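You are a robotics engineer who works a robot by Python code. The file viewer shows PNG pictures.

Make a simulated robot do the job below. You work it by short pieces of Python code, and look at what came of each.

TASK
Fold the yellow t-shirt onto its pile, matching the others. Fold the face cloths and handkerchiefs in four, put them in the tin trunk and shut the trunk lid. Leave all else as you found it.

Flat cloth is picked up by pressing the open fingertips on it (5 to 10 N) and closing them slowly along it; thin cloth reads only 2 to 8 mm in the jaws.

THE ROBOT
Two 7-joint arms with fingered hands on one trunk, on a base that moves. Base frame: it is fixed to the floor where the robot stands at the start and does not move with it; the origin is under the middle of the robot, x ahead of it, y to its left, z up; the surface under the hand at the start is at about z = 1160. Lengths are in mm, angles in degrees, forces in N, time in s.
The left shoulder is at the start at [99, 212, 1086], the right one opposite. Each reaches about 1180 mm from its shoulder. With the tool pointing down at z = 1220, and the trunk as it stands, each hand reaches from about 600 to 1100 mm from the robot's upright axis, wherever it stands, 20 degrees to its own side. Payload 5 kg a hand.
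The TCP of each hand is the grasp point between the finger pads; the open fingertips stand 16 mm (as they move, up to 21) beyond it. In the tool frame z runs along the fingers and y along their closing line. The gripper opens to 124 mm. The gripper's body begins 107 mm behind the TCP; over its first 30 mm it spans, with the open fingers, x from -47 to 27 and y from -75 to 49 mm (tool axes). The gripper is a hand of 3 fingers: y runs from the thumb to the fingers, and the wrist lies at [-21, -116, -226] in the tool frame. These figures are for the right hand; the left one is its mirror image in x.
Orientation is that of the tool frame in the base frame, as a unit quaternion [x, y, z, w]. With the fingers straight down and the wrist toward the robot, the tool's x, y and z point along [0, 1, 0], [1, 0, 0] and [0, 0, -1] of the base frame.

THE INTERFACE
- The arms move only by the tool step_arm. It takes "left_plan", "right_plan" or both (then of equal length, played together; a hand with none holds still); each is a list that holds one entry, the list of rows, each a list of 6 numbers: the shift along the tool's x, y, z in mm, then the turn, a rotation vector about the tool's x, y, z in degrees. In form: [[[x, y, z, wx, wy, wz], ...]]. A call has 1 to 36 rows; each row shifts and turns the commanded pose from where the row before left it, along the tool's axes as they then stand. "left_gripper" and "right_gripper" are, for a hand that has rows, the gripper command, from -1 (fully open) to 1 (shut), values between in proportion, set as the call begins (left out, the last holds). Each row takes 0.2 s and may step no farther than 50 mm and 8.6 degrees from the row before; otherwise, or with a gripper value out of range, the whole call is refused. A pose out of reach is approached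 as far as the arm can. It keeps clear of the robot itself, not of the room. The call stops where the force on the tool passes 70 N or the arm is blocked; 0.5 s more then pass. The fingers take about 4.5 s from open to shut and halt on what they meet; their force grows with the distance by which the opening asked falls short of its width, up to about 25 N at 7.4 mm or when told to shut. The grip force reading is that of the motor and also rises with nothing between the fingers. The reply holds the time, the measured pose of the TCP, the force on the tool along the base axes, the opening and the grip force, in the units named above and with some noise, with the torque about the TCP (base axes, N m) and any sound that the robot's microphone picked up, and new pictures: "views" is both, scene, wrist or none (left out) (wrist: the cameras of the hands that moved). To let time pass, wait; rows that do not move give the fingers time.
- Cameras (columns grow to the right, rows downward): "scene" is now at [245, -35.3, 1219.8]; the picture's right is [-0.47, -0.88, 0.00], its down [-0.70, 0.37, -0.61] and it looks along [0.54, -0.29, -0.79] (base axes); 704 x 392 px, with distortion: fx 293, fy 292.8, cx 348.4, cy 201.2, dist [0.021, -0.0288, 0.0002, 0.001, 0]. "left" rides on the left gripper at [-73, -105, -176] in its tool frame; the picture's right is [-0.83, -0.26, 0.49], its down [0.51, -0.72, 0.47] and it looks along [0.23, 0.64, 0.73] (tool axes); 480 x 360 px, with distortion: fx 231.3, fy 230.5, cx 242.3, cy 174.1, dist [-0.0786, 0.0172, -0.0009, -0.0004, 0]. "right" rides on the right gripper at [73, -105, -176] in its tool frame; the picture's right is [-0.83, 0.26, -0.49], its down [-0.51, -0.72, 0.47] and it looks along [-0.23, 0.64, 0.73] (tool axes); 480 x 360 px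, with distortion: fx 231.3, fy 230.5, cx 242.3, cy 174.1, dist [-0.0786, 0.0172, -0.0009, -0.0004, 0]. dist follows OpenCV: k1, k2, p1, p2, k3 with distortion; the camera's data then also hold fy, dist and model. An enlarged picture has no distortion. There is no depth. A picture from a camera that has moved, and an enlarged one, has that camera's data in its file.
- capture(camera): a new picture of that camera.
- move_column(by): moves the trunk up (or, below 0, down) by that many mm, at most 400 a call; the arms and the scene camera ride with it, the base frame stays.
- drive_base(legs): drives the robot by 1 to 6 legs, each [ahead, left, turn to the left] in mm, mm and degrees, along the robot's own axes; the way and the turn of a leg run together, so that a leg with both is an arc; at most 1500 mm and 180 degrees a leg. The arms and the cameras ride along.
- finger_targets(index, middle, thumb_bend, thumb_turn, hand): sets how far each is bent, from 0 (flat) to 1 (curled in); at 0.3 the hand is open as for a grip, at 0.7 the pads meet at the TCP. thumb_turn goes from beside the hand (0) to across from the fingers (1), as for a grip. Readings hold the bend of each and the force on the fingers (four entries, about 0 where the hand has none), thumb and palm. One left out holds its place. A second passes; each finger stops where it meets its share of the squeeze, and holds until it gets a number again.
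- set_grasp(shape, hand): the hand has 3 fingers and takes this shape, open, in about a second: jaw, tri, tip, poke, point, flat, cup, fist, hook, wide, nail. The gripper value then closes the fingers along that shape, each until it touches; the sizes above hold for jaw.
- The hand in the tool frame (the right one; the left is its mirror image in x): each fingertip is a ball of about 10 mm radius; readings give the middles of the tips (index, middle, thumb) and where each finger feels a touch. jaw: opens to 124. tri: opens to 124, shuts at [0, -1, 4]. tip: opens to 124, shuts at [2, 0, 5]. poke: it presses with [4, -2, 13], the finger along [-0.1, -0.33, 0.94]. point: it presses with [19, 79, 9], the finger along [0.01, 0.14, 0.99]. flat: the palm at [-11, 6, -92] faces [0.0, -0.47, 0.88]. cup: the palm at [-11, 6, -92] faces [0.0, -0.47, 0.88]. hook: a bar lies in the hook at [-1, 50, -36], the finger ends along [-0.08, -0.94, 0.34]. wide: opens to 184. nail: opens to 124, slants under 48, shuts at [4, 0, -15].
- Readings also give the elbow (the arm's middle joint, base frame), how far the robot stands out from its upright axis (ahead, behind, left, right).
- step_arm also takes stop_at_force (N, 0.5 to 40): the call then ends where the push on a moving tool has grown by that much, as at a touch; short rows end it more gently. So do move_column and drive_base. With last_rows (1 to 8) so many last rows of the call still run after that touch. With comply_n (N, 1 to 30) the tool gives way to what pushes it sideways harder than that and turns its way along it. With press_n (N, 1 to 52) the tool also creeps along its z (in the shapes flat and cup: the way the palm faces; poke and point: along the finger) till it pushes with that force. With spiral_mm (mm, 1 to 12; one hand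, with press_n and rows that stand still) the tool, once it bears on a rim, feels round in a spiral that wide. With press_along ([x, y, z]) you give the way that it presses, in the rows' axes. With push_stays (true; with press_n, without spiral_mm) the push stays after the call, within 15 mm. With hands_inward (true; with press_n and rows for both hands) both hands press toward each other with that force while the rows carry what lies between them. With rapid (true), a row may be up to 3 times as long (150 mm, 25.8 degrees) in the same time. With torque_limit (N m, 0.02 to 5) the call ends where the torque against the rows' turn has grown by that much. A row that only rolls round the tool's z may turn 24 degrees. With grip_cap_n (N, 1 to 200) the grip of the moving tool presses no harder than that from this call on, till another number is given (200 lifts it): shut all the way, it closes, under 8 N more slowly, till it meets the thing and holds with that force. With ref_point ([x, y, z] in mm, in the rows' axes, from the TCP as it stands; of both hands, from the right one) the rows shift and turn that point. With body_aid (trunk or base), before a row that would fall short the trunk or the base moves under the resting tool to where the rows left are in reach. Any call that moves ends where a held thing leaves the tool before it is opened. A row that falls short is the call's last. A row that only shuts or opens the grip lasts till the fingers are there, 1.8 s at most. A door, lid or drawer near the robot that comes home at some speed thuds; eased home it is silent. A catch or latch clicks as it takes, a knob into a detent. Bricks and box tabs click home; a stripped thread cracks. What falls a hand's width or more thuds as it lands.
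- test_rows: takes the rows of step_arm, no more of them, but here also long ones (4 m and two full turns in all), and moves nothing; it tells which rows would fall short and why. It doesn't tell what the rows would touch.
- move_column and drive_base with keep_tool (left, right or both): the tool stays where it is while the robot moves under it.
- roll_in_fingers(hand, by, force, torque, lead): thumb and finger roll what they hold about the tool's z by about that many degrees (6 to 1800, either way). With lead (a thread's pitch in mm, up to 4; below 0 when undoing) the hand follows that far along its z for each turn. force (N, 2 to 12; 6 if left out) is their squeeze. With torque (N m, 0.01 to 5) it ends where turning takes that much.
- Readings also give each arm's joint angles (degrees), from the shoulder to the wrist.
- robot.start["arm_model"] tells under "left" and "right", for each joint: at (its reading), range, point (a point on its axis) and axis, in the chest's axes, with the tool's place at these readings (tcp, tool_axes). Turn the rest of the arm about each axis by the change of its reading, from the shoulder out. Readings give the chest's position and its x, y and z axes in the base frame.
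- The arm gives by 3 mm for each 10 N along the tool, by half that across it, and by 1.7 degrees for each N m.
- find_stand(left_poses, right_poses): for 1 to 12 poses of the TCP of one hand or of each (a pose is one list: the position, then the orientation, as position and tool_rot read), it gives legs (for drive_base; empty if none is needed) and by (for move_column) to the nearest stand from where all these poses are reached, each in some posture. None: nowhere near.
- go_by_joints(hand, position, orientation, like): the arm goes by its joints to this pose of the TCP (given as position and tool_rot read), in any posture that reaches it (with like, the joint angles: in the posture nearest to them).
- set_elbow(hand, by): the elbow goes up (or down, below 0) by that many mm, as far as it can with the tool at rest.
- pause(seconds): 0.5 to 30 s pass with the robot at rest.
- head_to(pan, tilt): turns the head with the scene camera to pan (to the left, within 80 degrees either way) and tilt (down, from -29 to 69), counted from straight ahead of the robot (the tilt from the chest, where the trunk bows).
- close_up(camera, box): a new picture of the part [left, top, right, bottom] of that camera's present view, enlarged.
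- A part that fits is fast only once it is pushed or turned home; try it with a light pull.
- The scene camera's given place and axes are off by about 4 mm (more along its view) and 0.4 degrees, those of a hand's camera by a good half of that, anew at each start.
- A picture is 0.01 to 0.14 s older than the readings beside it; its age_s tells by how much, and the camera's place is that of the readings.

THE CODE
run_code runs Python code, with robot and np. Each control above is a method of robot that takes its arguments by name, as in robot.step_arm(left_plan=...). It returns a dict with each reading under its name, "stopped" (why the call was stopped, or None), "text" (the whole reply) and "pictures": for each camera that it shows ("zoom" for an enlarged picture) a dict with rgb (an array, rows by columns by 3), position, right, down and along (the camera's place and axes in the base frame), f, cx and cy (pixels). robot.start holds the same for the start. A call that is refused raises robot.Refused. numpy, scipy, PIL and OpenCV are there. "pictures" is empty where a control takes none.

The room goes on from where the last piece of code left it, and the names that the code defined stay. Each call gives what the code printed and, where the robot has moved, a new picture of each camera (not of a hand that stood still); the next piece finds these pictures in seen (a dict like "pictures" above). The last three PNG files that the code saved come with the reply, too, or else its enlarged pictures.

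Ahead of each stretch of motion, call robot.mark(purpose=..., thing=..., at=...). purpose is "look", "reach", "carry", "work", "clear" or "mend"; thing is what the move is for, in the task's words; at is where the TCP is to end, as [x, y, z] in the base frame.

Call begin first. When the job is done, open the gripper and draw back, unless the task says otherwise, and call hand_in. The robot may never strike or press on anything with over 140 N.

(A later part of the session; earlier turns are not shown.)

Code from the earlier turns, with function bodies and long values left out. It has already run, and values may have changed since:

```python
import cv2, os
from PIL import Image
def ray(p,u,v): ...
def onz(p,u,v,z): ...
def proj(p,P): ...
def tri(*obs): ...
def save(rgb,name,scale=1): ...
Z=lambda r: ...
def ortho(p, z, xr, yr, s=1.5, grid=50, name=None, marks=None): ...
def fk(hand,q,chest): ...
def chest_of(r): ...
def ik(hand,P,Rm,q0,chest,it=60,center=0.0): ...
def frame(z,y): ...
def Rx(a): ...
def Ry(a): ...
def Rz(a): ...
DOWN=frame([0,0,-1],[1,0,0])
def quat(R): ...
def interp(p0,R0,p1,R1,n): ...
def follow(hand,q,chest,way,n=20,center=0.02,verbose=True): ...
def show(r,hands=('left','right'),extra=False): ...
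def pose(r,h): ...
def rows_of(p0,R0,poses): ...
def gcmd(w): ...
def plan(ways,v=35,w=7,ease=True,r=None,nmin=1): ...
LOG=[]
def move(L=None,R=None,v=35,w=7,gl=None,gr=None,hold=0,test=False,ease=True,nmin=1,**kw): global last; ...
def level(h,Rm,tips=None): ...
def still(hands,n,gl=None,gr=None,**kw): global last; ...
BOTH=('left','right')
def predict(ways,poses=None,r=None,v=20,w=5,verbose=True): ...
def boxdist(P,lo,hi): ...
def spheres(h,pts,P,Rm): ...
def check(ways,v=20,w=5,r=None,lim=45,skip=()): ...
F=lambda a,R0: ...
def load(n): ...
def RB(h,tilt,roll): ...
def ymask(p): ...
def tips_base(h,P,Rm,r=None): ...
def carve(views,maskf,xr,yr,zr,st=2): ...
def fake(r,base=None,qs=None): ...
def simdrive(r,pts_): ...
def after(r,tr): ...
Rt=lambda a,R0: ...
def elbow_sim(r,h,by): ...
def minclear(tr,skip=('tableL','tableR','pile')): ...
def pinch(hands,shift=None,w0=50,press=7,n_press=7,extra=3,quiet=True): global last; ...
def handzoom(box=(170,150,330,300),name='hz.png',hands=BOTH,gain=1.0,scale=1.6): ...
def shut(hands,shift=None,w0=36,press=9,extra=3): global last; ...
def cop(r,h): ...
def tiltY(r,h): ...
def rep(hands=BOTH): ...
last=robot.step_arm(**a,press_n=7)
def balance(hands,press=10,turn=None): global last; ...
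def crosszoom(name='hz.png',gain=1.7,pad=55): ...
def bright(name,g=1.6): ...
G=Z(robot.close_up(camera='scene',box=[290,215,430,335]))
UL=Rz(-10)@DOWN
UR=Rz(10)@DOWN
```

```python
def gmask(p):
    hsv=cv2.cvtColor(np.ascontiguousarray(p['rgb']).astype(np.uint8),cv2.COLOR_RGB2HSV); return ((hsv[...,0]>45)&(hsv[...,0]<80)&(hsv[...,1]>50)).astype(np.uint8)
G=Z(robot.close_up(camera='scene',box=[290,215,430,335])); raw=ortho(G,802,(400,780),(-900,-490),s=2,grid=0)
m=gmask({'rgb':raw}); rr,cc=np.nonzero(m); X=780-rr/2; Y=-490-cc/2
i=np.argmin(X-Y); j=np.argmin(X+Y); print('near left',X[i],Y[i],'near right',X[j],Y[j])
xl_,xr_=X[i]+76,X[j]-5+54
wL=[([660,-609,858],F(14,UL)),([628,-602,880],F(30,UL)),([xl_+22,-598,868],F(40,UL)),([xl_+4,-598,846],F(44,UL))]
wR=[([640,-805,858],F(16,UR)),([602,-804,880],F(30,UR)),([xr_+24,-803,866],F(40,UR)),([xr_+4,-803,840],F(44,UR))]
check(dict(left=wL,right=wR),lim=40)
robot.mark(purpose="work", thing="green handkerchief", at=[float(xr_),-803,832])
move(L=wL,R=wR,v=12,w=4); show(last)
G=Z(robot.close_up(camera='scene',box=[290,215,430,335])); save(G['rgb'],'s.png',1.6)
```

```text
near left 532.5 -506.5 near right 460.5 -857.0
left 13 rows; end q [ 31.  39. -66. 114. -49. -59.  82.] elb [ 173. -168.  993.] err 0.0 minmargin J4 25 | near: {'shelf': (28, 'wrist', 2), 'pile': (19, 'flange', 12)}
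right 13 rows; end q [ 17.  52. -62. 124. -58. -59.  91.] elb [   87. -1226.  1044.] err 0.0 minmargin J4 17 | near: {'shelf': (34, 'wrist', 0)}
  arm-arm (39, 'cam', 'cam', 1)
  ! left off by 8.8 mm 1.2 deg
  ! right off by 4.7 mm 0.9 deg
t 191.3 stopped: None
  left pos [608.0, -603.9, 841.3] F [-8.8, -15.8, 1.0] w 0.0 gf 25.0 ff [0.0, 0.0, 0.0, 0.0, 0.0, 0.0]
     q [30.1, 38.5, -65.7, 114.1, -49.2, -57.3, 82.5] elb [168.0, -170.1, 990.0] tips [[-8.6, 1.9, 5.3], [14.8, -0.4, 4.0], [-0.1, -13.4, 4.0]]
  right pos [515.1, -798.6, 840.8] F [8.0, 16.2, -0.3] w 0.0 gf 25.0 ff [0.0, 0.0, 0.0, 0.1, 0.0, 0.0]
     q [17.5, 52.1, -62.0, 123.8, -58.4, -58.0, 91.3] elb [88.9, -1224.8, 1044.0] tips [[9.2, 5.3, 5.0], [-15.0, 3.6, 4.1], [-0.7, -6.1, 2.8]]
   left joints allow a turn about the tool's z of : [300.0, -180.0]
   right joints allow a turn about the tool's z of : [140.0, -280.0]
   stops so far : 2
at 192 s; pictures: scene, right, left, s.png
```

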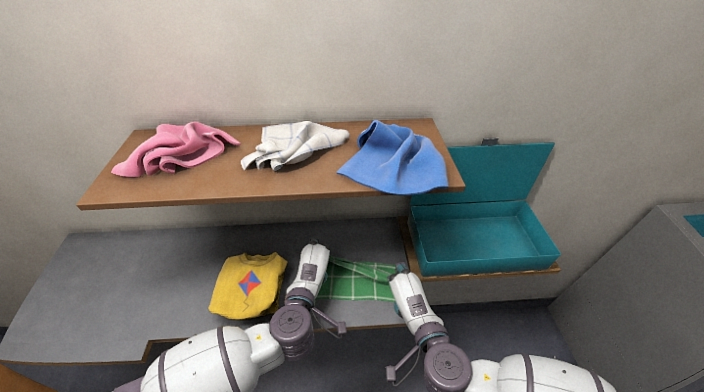

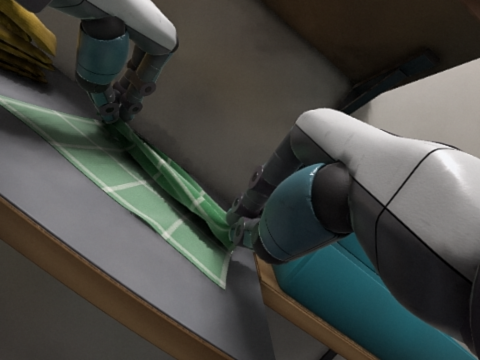

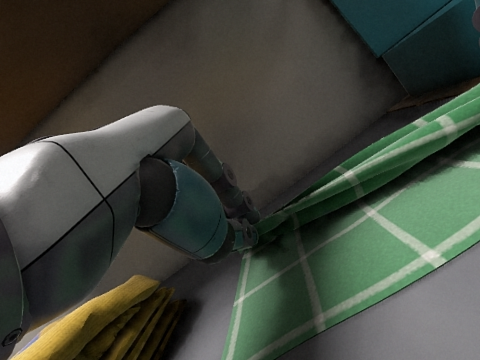

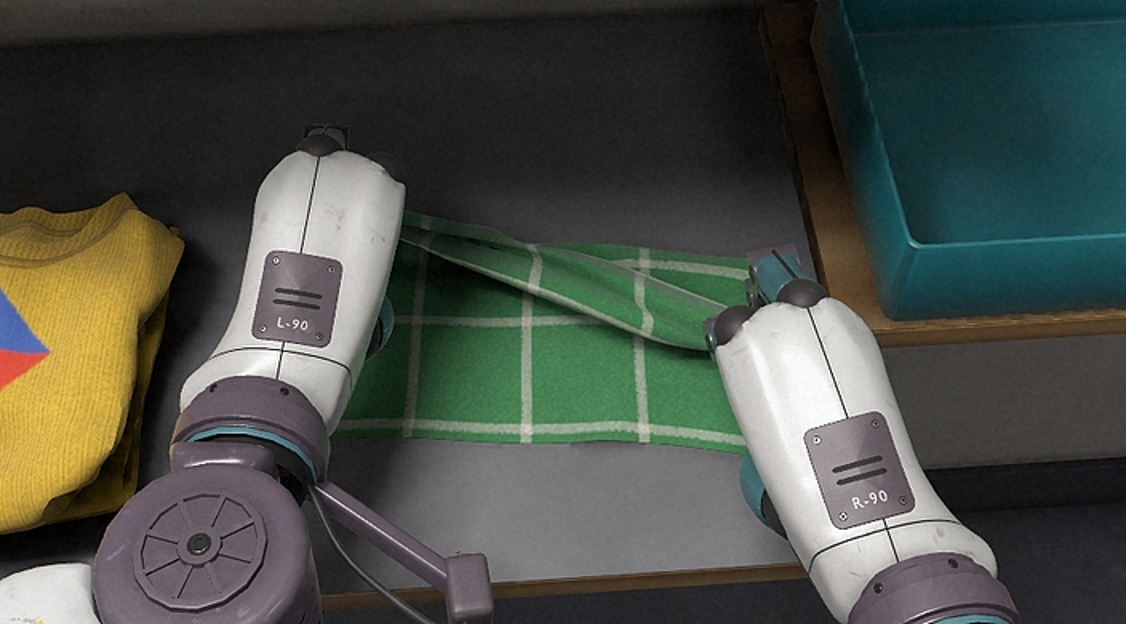

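```python
print('near edge scene',[onz(G,u/1.6,v/1.6,802).round() for u,v in ((335,441),(525,442),(745,452))])
print('right cam',onz(seen['right'],1,97,802),onz(seen['right'],224,288,802))
robot.mark(purpose="mend", thing="green handkerchief", at=[570,-602,842])
pl,Rl=pose(last,'left'); pr,Rr=pose(last,'right')
move(L=[([574,-607,845],F(44,UL))],R=[(pr+[14,4,0],Rr)],v=10,w=3); show(last)
G=Z(robot.close_up(camera='scene',box=[290,215,430,335])); save(G['rgb'],'s.png',1.6)
crosszoom(pad=80,gain=1.3)
```

```text
near edge scene [array([ 501., -598.,  802.]), array([ 495., -692.,  802.]), array([ 483., -801.,  802.])]
right cam [ 502.6 -571.2  802. ] [ 469.7 -808.1  802. ]
  ! left off by 7.9 mm 1.1 deg
  ! right off by 5.4 mm 0.7 deg
t 193.1 stopped: None
  left pos [579.2, -601.2, 843.7] F [-0.9, -1.1, 0.5] w 0.0 gf 25.1 ff [0.0, 0.0, 0.0, 0.0, 0.1, 0.0]
     q [27.9, 39.0, -66.7, 116.8, -51.8, -61.4, 81.3] elb [153.2, -167.8, 986.0] tips [[-8.6, 1.9, 5.3], [14.8, -0.4, 4.0], [-0.1, -13.4, 4.0]]
  right pos [527.6, -799.2, 838.5] F [0.1, 1.2, -0.4] w 0.0 gf 25.1 ff [0.0, 0.0, 0.1, 0.0, 0.1, 0.0]
     q [18.6, 51.5, -61.7, 122.8, -56.7, -57.5, 90.2] elb [95.0, -1221.0, 1041.1] tips [[9.1, 3.8, 5.2], [-14.7, 3.0, 3.9], [-0.3, -8.2, 3.3]]
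   left joints allow a turn about the tool's z of : [300.0, -180.0]
   right joints allow a turn about the tool's z of : [140.0, -290.0]
   stops so far : 2
at 193 s; pictures: scene, right, left, s.png, hz.png
```

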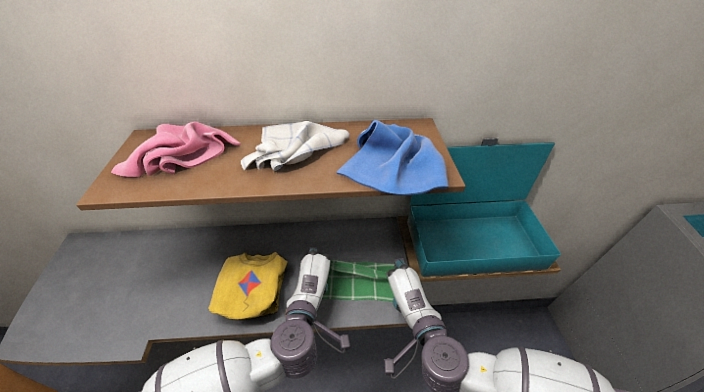

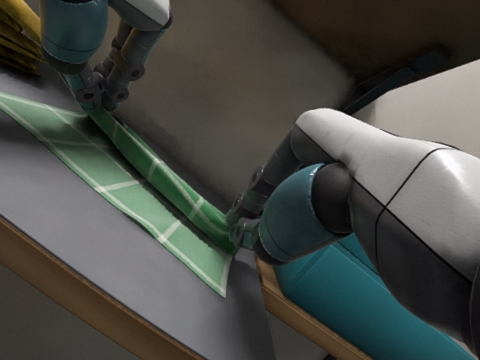

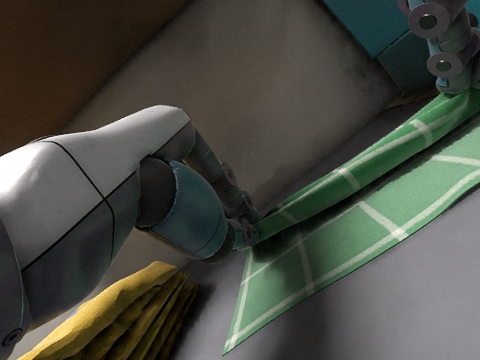

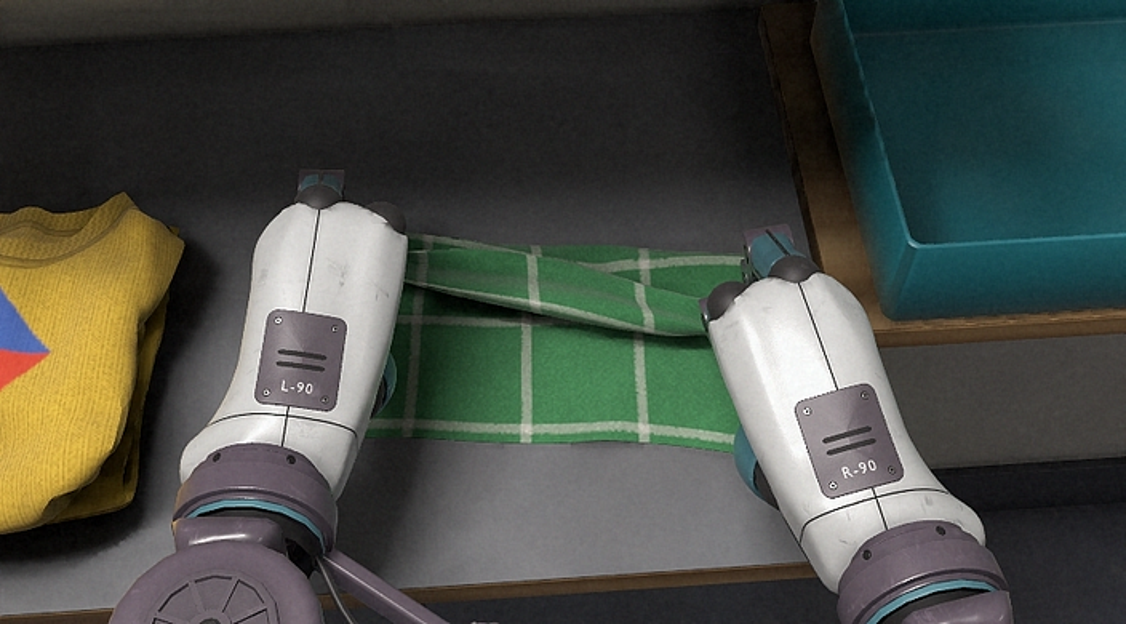

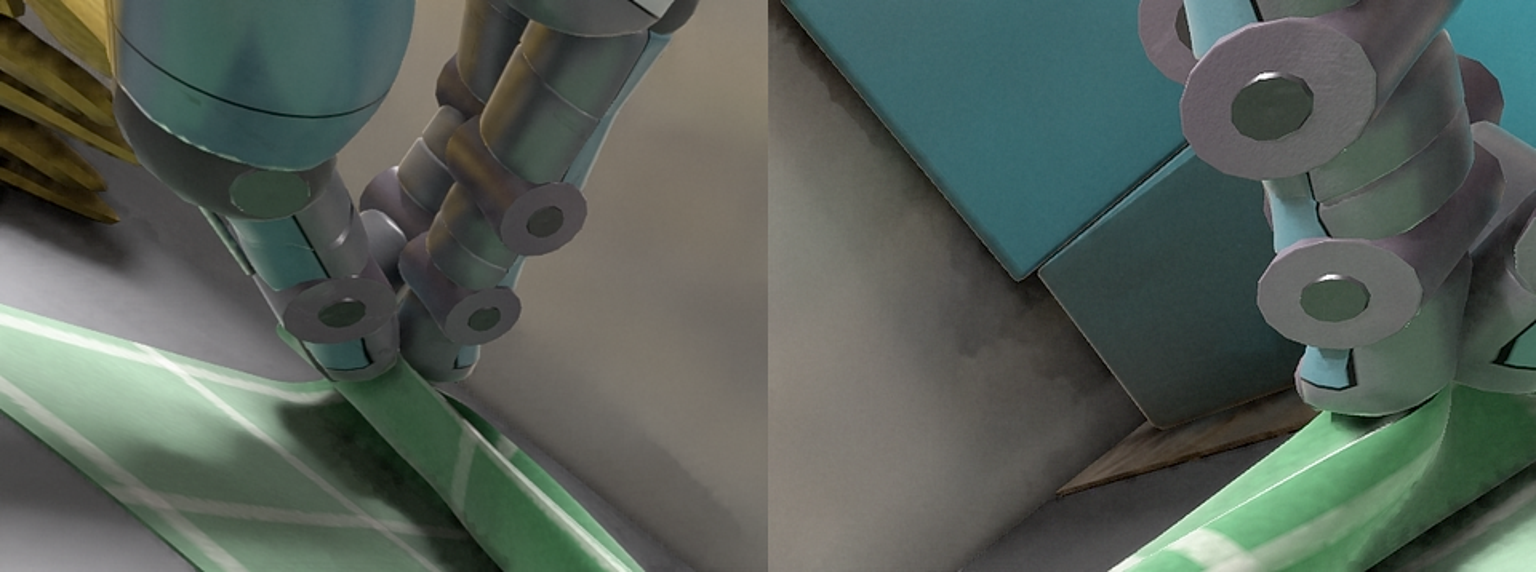

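```python
robot.mark(purpose="clear", thing="green handkerchief", at=[470,-805,905])
pl,Rl=pose(last,'left'); pr,Rr=pose(last,'right')
wL=[(pl+[-3,0,0],Rl),(pl+[-30,0,14],Rl),([500,-585,915],F(36,UL))]
wR=[(pr+[-3,0,3],Rr),(pr+[-30,0,17],Rr),([470,-812,910],F(36,UR))]
check(dict(left=wL,right=wR),lim=40)
move(L=wL,R=wR,v=[0.9,8,18],w=4,gl=gcmd(36),gr=gcmd(36),ease=False); show(last)
G=Z(robot.close_up(camera='scene',box=[290,215,430,335])); save(G['rgb'],'s.png',1.6)
```

```text
left 7 rows; end q [ 26.  45. -66. 135. -38. -70.  71.] elb [ 135. -125. 1016.] err 0.0 minmargin J4 9 | near: {'pile': (38, 'hand', 0)}
right 7 rows; end q [ 18.  59. -61. 139. -42. -65.  80.] elb [   88. -1261.  1090.] err 0.0 minmargin J4 5 | near: {}
  arm-arm (50, 'cam', 'cam', 2)
t 197.7 stopped: None
  left pos [499.4, -584.9, 914.6] F [-0.4, 0.5, 0.5] w 37.2 gf 0.0 ff [0.0, 0.1, 0.0, 0.0, 0.1, 0.1]
     q [26.1, 45.2, -65.4, 134.9, -38.3, -70.6, 70.3] elb [132.9, -126.0, 1014.0] tips [[-7.9, 26.6, 4.2], [15.4, 26.6, 5.2], [0.5, -28.5, 3.1]]
  right pos [470.5, -811.8, 911.8] F [-0.4, -0.2, 0.1] w 34.3 gf 0.1 ff [0.1, 0.1, 0.0, 0.0, 0.0, 0.0]
     q [18.1, 59.0, -60.5, 138.8, -41.6, -64.8, 79.7] elb [88.0, -1260.9, 1089.9] tips [[8.2, 28.1, 4.6], [-16.3, 27.8, 5.1], [0.4, -29.1, 4.0]]
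   left joints allow a turn about the tool's z of : [310.0, -110.0]
   right joints allow a turn about the tool's z of : [120.0, -290.0]
   stops so far : 2
at 198 s; pictures: scene, right, left, s.png
```

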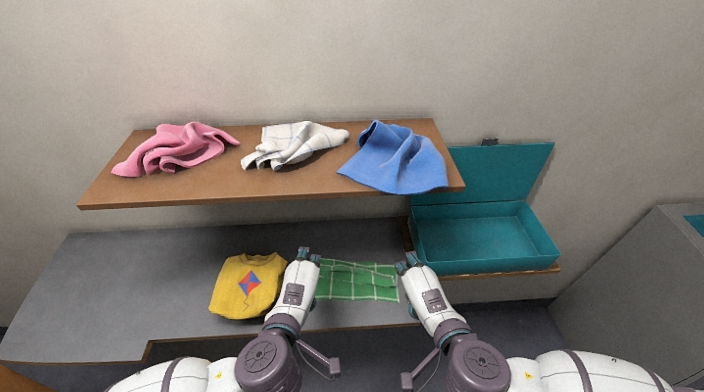

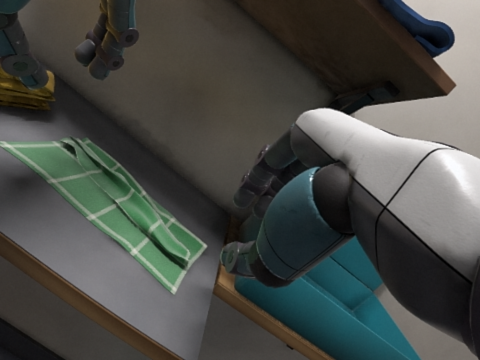

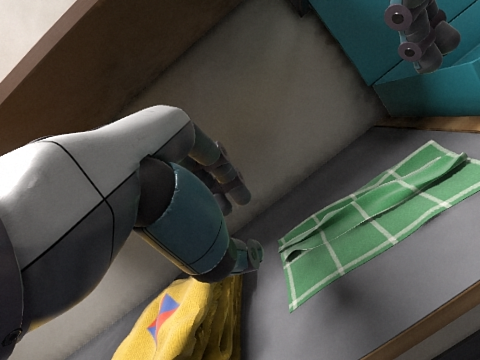

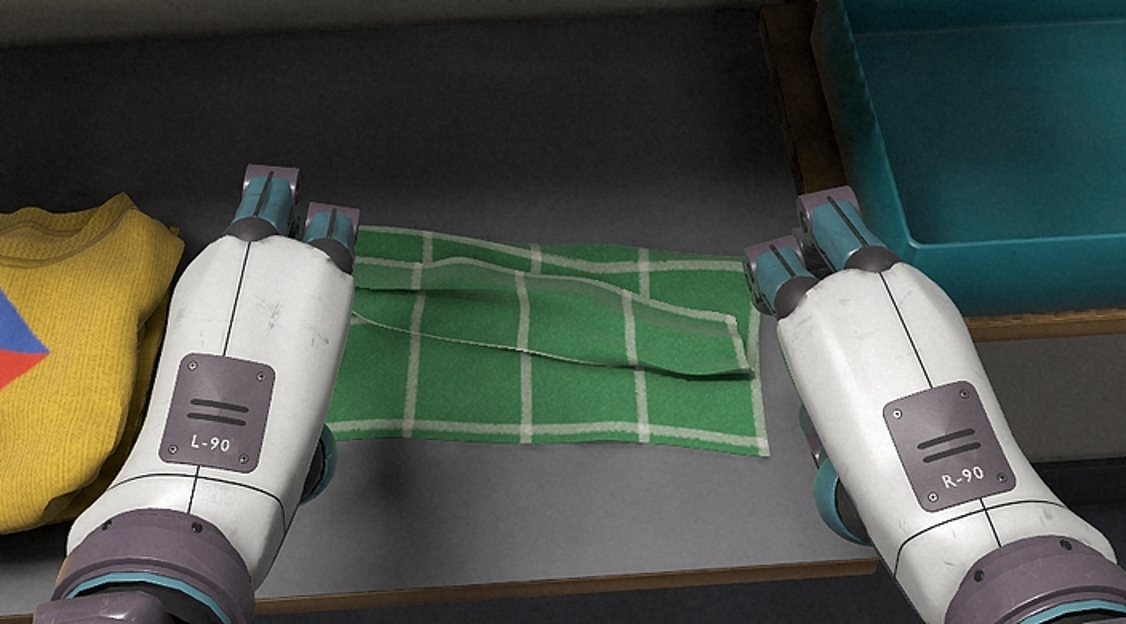

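```python
Zl=Z(robot.close_up(camera='left',box=[265,130,480,320])); save(Zl['rgb'],'l.png',2.8)
Zr=Z(robot.close_up(camera='right',box=[0,120,225,305])); save(Zr['rgb'],'r.png',2.8)
ortho(G,803,(440,680),(-860,-540),s=3,grid=20,name='o1.png')
```

```text
at 198 s; pictures: l.png, r.png, o1.png
```

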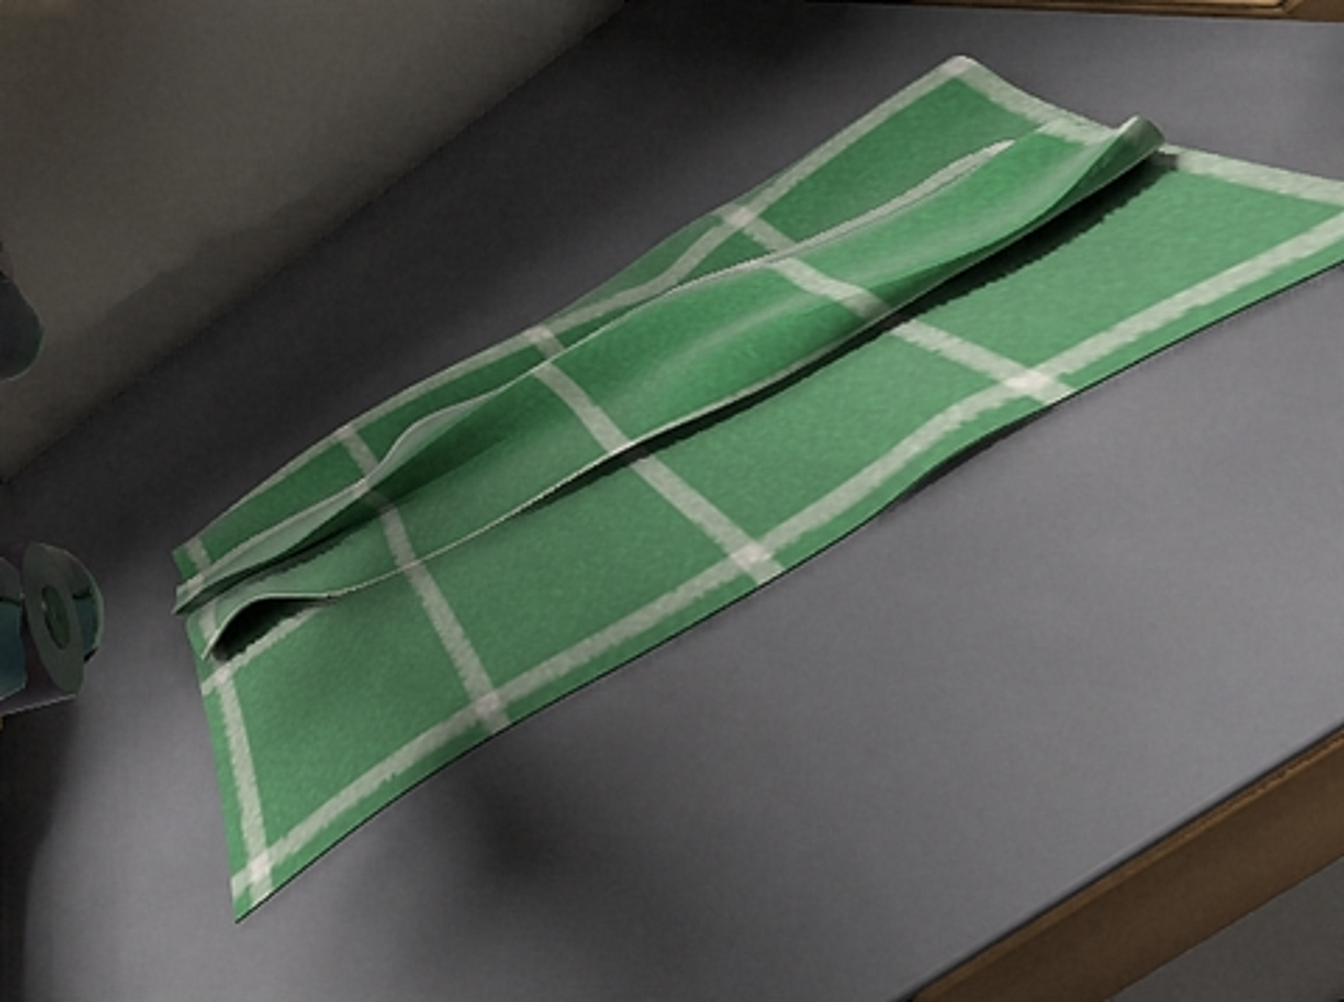

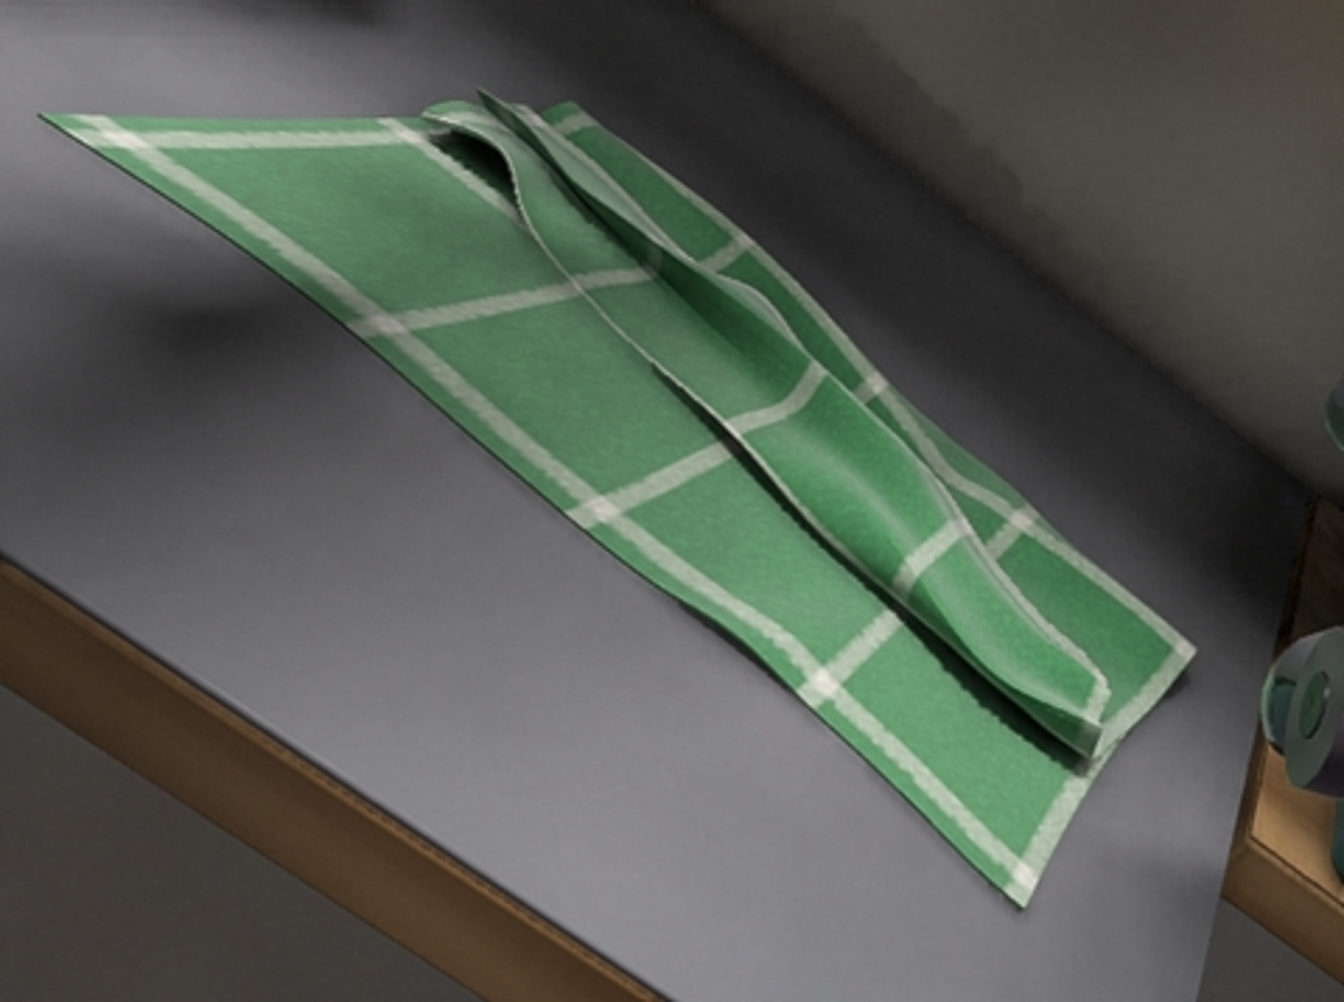

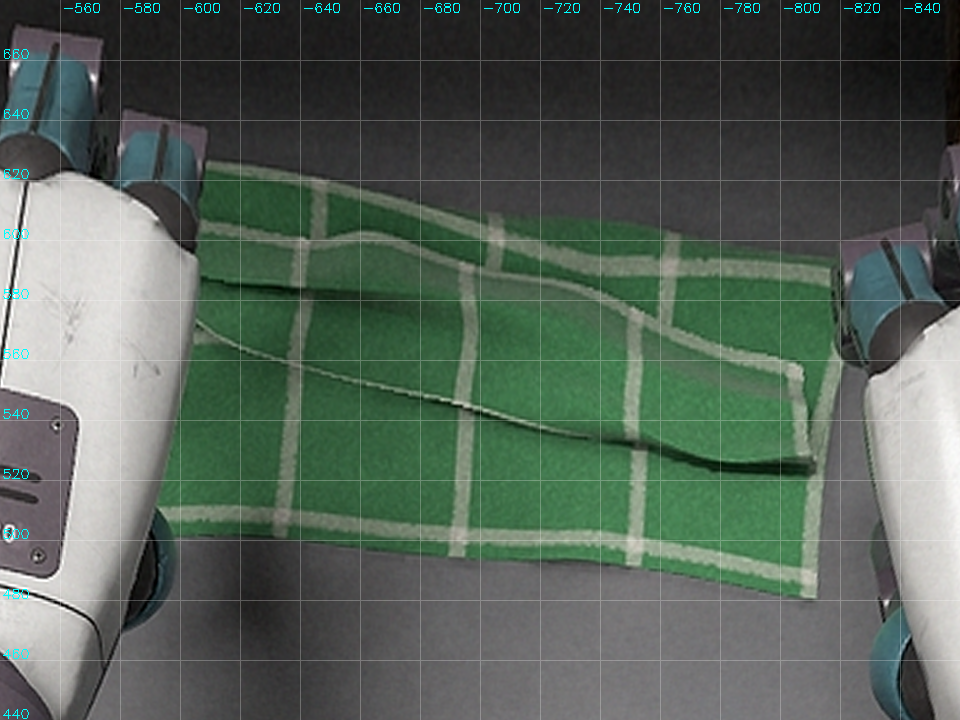

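```python
ims=[]
for h in BOTH:
    z=Z(robot.close_up(camera=h,box=[195,160,295,290])); im=np.ascontiguousarray(np.clip(255*(z['rgb']/255.)**(1/1.5),0,255).astype(np.uint8))
    P,Rm=pose(last,h)
    for t in tips_base(h,P,Rm):
        u,v=proj(z,t)[0]; d=np.linalg.norm(t-z['position']); cv2.circle(im,(int(u),int(v)),int(z['f']*10/d),(255,0,0),1)
    ims.append(im)
save(np.hstack(ims),'hz.png',2)
print('left cam: near-left',onz(Zl,237/2.8,920/2.8,801.5),'edge@y-640',onz(Zl,362/2.8,478/2.8,806),'fold@y-640',onz(Zl,345/2.8,428/2.8,803))
print('right cam: near-right',onz(Zr,1023/2.8,908/2.8,801.5),'edge@-750',onz(Zr,968/2.8,522/2.8,806),'corner',onz(Zr,1110/2.8,688/2.8,806),'fold',onz(Zr,1196/2.8,650/2.8,803))
print('tri edge@-640',tri((Zl,362/2.8,478/2.8),(Zr,718/2.8,276/2.8),(G,420/1.6,264/1.6)))
print('tri edge@-750',tri((Zl,782/2.8,258/2.8),(Zr,968/2.8,522/2.8),(G,628/1.6,290/1.6)))
print('tri near-right',tri((Zr,1023/2.8,908/2.8),(G,769/1.6,456/1.6)),'near-left',tri((Zl,237/2.8,920/2.8),(Zr,39/2.8,114/2.8)))
```

```text
left cam: near-left [ 496.2 -559.9  801.5] edge@y-640 [ 593.4 -637.4  806. ] fold@y-640 [ 626.1 -642.8  803. ]
right cam: near-right [ 471.1 -809.9  801.5] edge@-750 [ 563.6 -750.   806. ] corner [ 541.2 -806.2  806. ] fold [ 586.3 -826.5  803. ]
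tri edge@-640 (array([ 606.4, -641.1,  795.5]), [4.3, 3.2, 2.2])
tri edge@-750 (array([ 575.7, -753.1,  799. ]), [4.1, 3.5, 2.9])
tri near-right (array([ 488.3, -814.9,  785.3]), [0.4, 0.4]) near-left (array([ 496.5, -559.2,  799.4]), [1.3, 1.3])
at 198 s; pictures: hz.png
```

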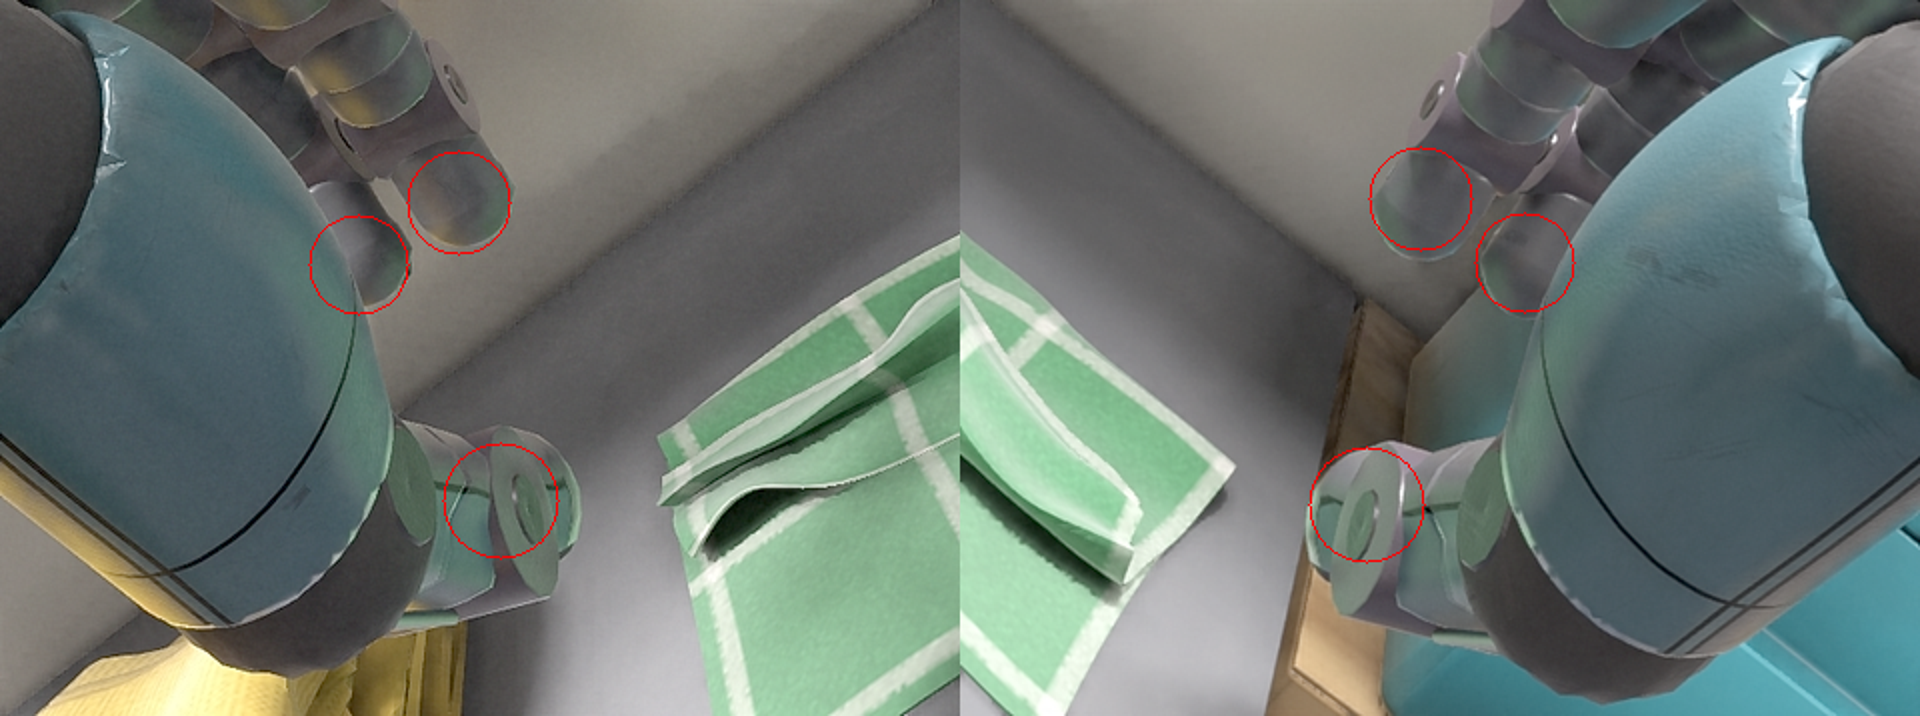

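```python
WL=F(0.1,Rz(-9)@DOWN); WR=F(-0.4,Rz(-1)@DOWN)
wL=[([570,-596,868],F(14,WL)),([607,-601,838],F(2,WL)),([607,-601,823],WL)]
wR=[([525,-798,866],F(14,WR)),([558,-789,836],F(2,WR)),([558,-789,821],WR)]
check(dict(left=wL,right=wR),lim=40)
robot.mark(purpose="mend", thing="green handkerchief", at=[558,-789,816])
move(L=wL,R=wR,v=[20,14,6],w=5,gl=gcmd(3),gr=gcmd(3))
still(BOTH,6,press_n=5); rep(); show(last); crosszoom(pad=70,gain=1.4)
```

```text
left 10 rows; end q [ 44.  36. -60. 113.  15. -74.  55.] elb [ 260. -188. 1023.] err 0.0 minmargin J4 9 | near: {'shelf': (30, 'wrist', 7)}
right 10 rows; end q [ 36.  45. -55. 121.  12. -77.  64.] elb [  205. -1182.  1038.] err 0.0 minmargin J4 5 | near: {}
  arm-arm (16, 'cam', 'cam', 7)
[('left', 'cop', [-6.8, -17.8, 6.4], 'tilt 0.09', 'z', 817.2, 'ff', [0.0, 0.0, 0.0, 0.0, 0.1]), ('right', 'cop', [7.6, 0.4, 5.3], 'tilt -0.16', 'z', 815.0, 'ff', [0.0, 0.1, 0.0, 0.0, 0.0])]
t 202.0 stopped: None
  left pos [606.9, -601.2, 817.2] F [-0.7, 1.0, 6.4] w 3.1 gf 0.1 ff [0.0, 0.0, 0.0, 0.0, 0.1, 0.1]
     q [43.1, 35.6, -60.1, 112.0, 15.2, -72.9, 54.4] elb [258.1, -189.0, 1022.0] tips [[-7.8, 10.7, 4.8], [15.2, 11.1, 5.3], [0.0, -12.6, 3.0]]
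  right pos [558.0, -789.9, 815.0] F [0.5, -0.7, 5.3] w 3.1 gf 0.0 ff [0.0, 0.1, 0.0, 0.0, 0.0, 0.0]
     q [35.4, 44.7, -55.8, 120.4, 11.3, -76.4, 64.4] elb [203.0, -1182.0, 1038.1] tips [[7.9, 11.0, 5.6], [-15.7, 11.0, 4.6], [0.0, -11.9, 2.5]]
   left_mean force : [-0.01, 0.38, 2.45]
   right_mean force : [-0.18, -0.17, 2.62]
   left joints allow a turn about the tool's z of : [230.0, -70.0]
   right joints allow a turn about the tool's z of : [50.0, -250.0]
   stops so far : 2
at 202 s; pictures: scene, right, left, hz.png
```

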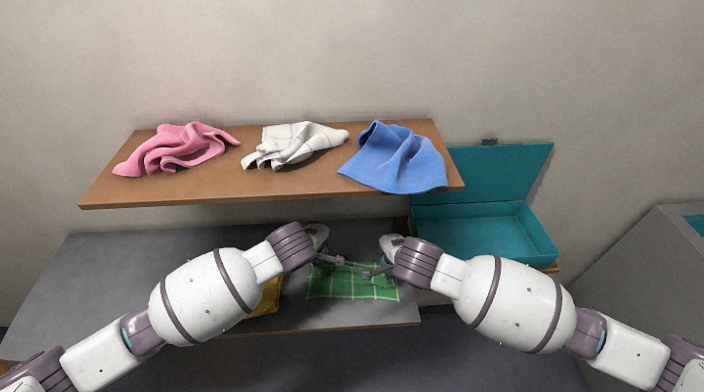

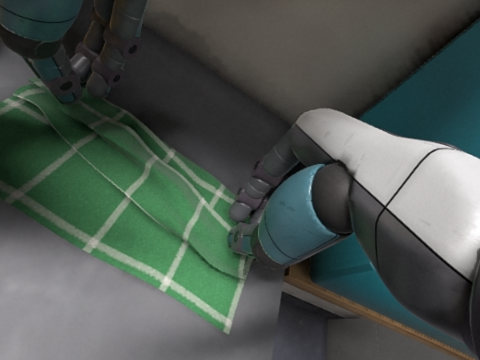

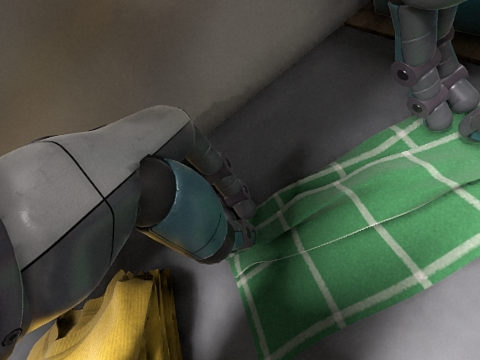

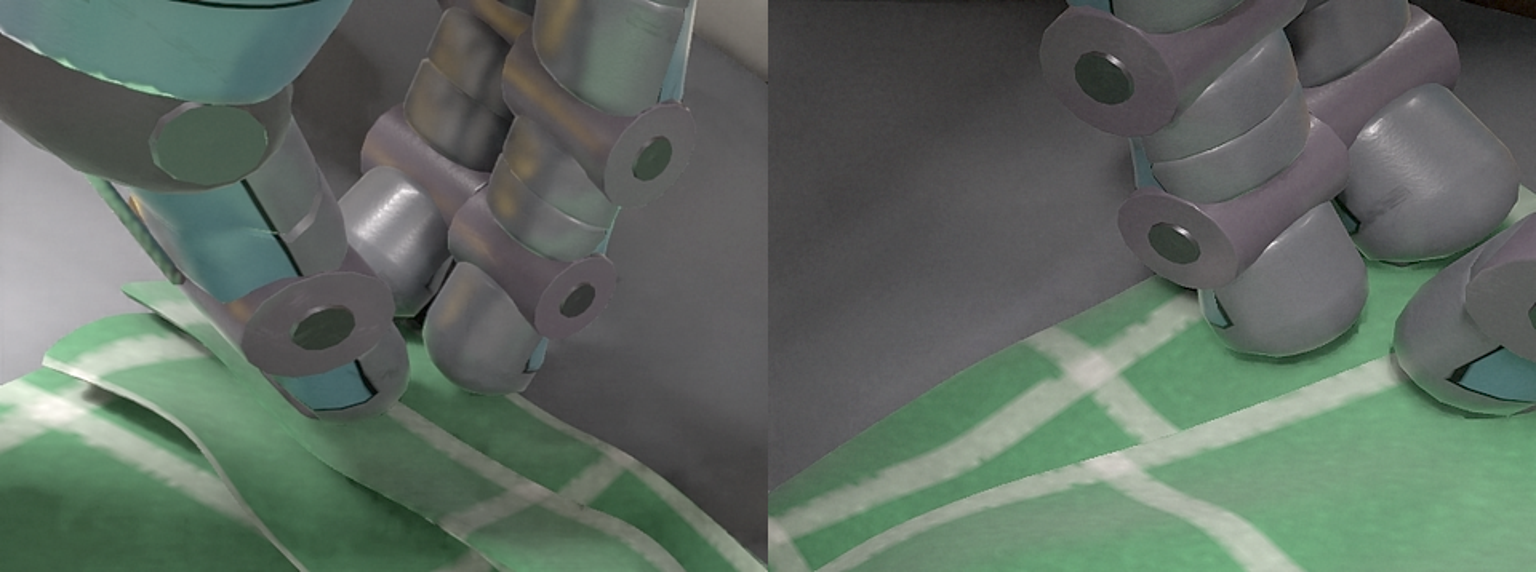

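```python
def spread(w1,press=5,turn=None,extra=1):
    """open to w1[h] while the fingers stay where they are (tool shifts toward the thumb)"""
    global last
    ns={h:max(1,(w1[h]-last[h+'_grip_width'])/5.5) for h in w1}; N=int(np.ceil(max(ns.values()))); a={}
    for h in w1:
        d=(w1[h]-last[h+'_grip_width'])/2; s=np.minimum(np.arange(1,N+1)/ns[h],1); ds=np.diff(np.r_[0,s])*d
        rows=[[0,-float(x),0,0,0,0] for x in ds]+[[0]*6]*extra
        if turn and h in turn: rows[0]=rows[0][:3]+[-turn[h],0,0]
        a[h+'_plan']=[rows]; a[h+'_gripper']=gcmd(w1[h])
    last=robot.step_arm(**a,press_n=press); LOG.append(last); rep(list(w1))
spread(dict(left=38,right=32),turn=dict(left=-0.8)); show(last)
G=Z(robot.close_up(camera='scene',box=[290,225,430,325])); save(G['rgb'],'s.png',1.6)
```

```text
[('left', 'cop', [-3.1, -1.2, 7.3], 'tilt -0.65', 'z', 815.4, 'ff', [1.7, 0.1, 0.0, 0.1, 0.1]), ('right', 'cop', [1.9, 10.6, 7.4], 'tilt -0.25', 'z', 814.1, 'ff', [0.0, 0.0, 0.0, 0.0, 0.0])]
t 204.2 stopped: None
  left pos [589.8, -598.2, 815.4] F [0.9, 0.1, 7.3] w 23.1 gf 1.4 ff [1.7, 0.1, 0.0, 0.1, 0.1, 0.0]
     q [41.9, 36.5, -60.0, 113.8, 15.1, -73.8, 54.9] elb [249.1, -182.9, 1021.3] tips [[-8.2, 19.0, 4.8], [16.1, 18.0, 4.6], [0.6, -16.6, 2.2]]
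  right pos [543.5, -788.9, 814.1] F [0.8, 1.1, 7.4] w 19.8 gf 0.9 ff [0.0, 0.0, 0.0, 0.0, 0.0, 0.1]
     q [34.1, 45.3, -55.9, 122.0, 10.4, -76.8, 65.2] elb [195.1, -1185.0, 1036.9] tips [[7.8, 17.4, 3.6], [-14.9, 21.4, 4.0], [0.5, -14.1, 1.9]]
   left_touch : [[-13.1, 19.2, 15.3], None, None]
   left joints allow a turn about the tool's z of : [230.0, -60.0]
   right joints allow a turn about the tool's z of : [50.0, -250.0]
   stops so far : 2
at 204 s; pictures: scene, right, left, s.png
```

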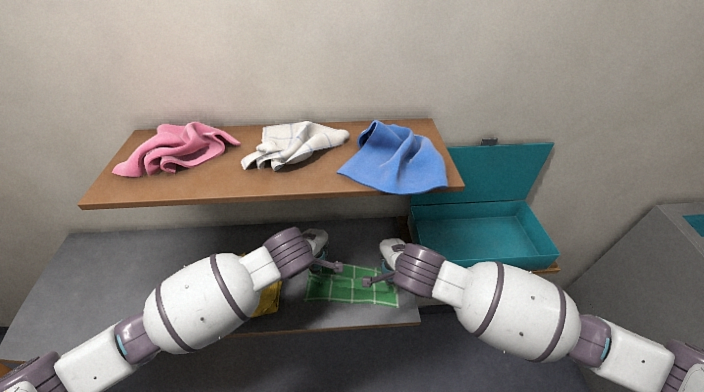

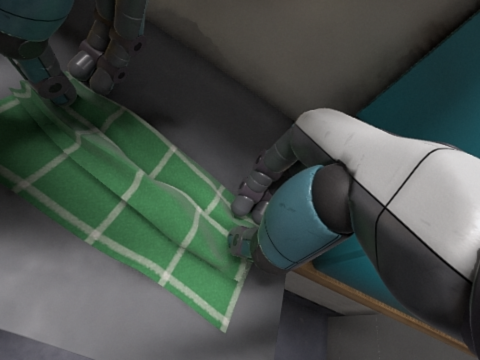

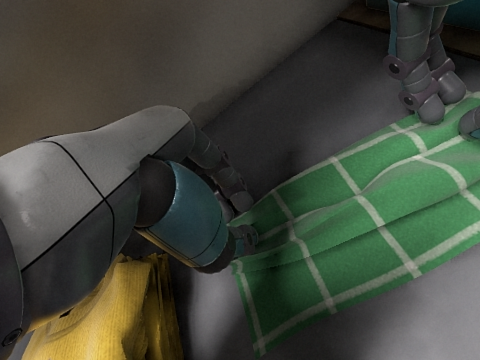

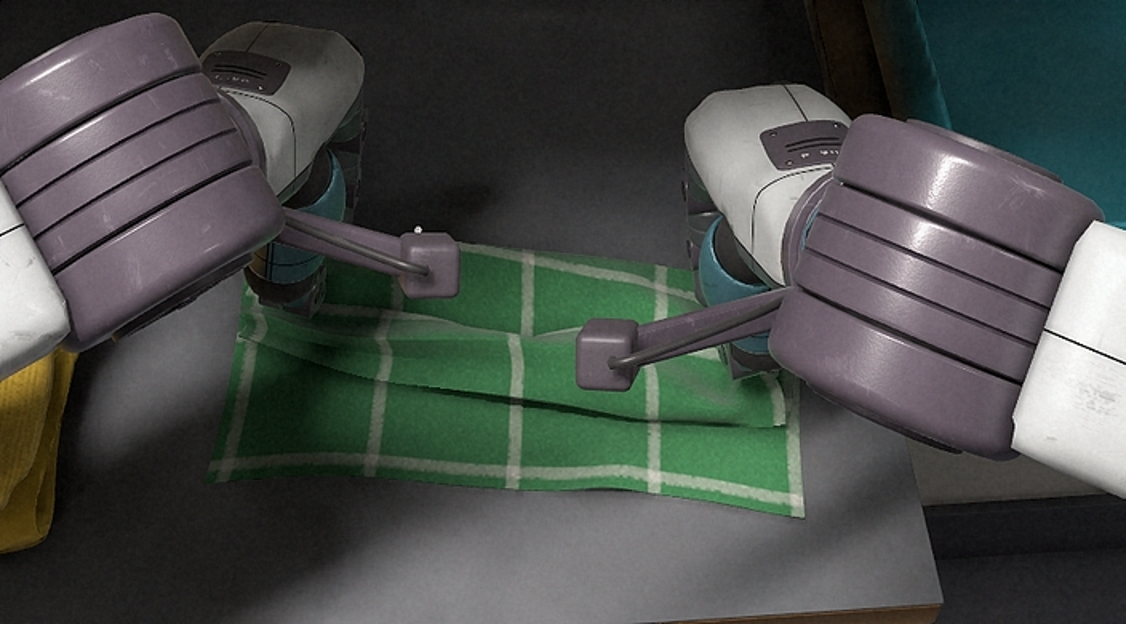

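```python
ortho(G,803,(440,680),(-860,-540),s=3,grid=20,name='o1.png')
print(last['text'][:60]); crosszoom(pad=70,gain=1.4)
r=robot.test_rows(left_plan=[[[0]*6]],right_plan=[[[0]*6]]); print(r['text'])
```

```text
time: 204.2
left_position: [589.8, -598.2, 815.4]
left_tool_
every row is in reach
left fingertips at the last pose, as now bent (base frame): [[607.0, -609.0, 808.0], [610.0, -586.0, 808.0], [574.0, -596.0, 810.0]]
right fingertips at the last pose, as now bent (base frame): [[560.0, -781.0, 806.0], [564.0, -804.0, 806.0], [529.0, -789.0, 808.0]]
at 204 s; pictures: scene, o1.png, hz.png
```

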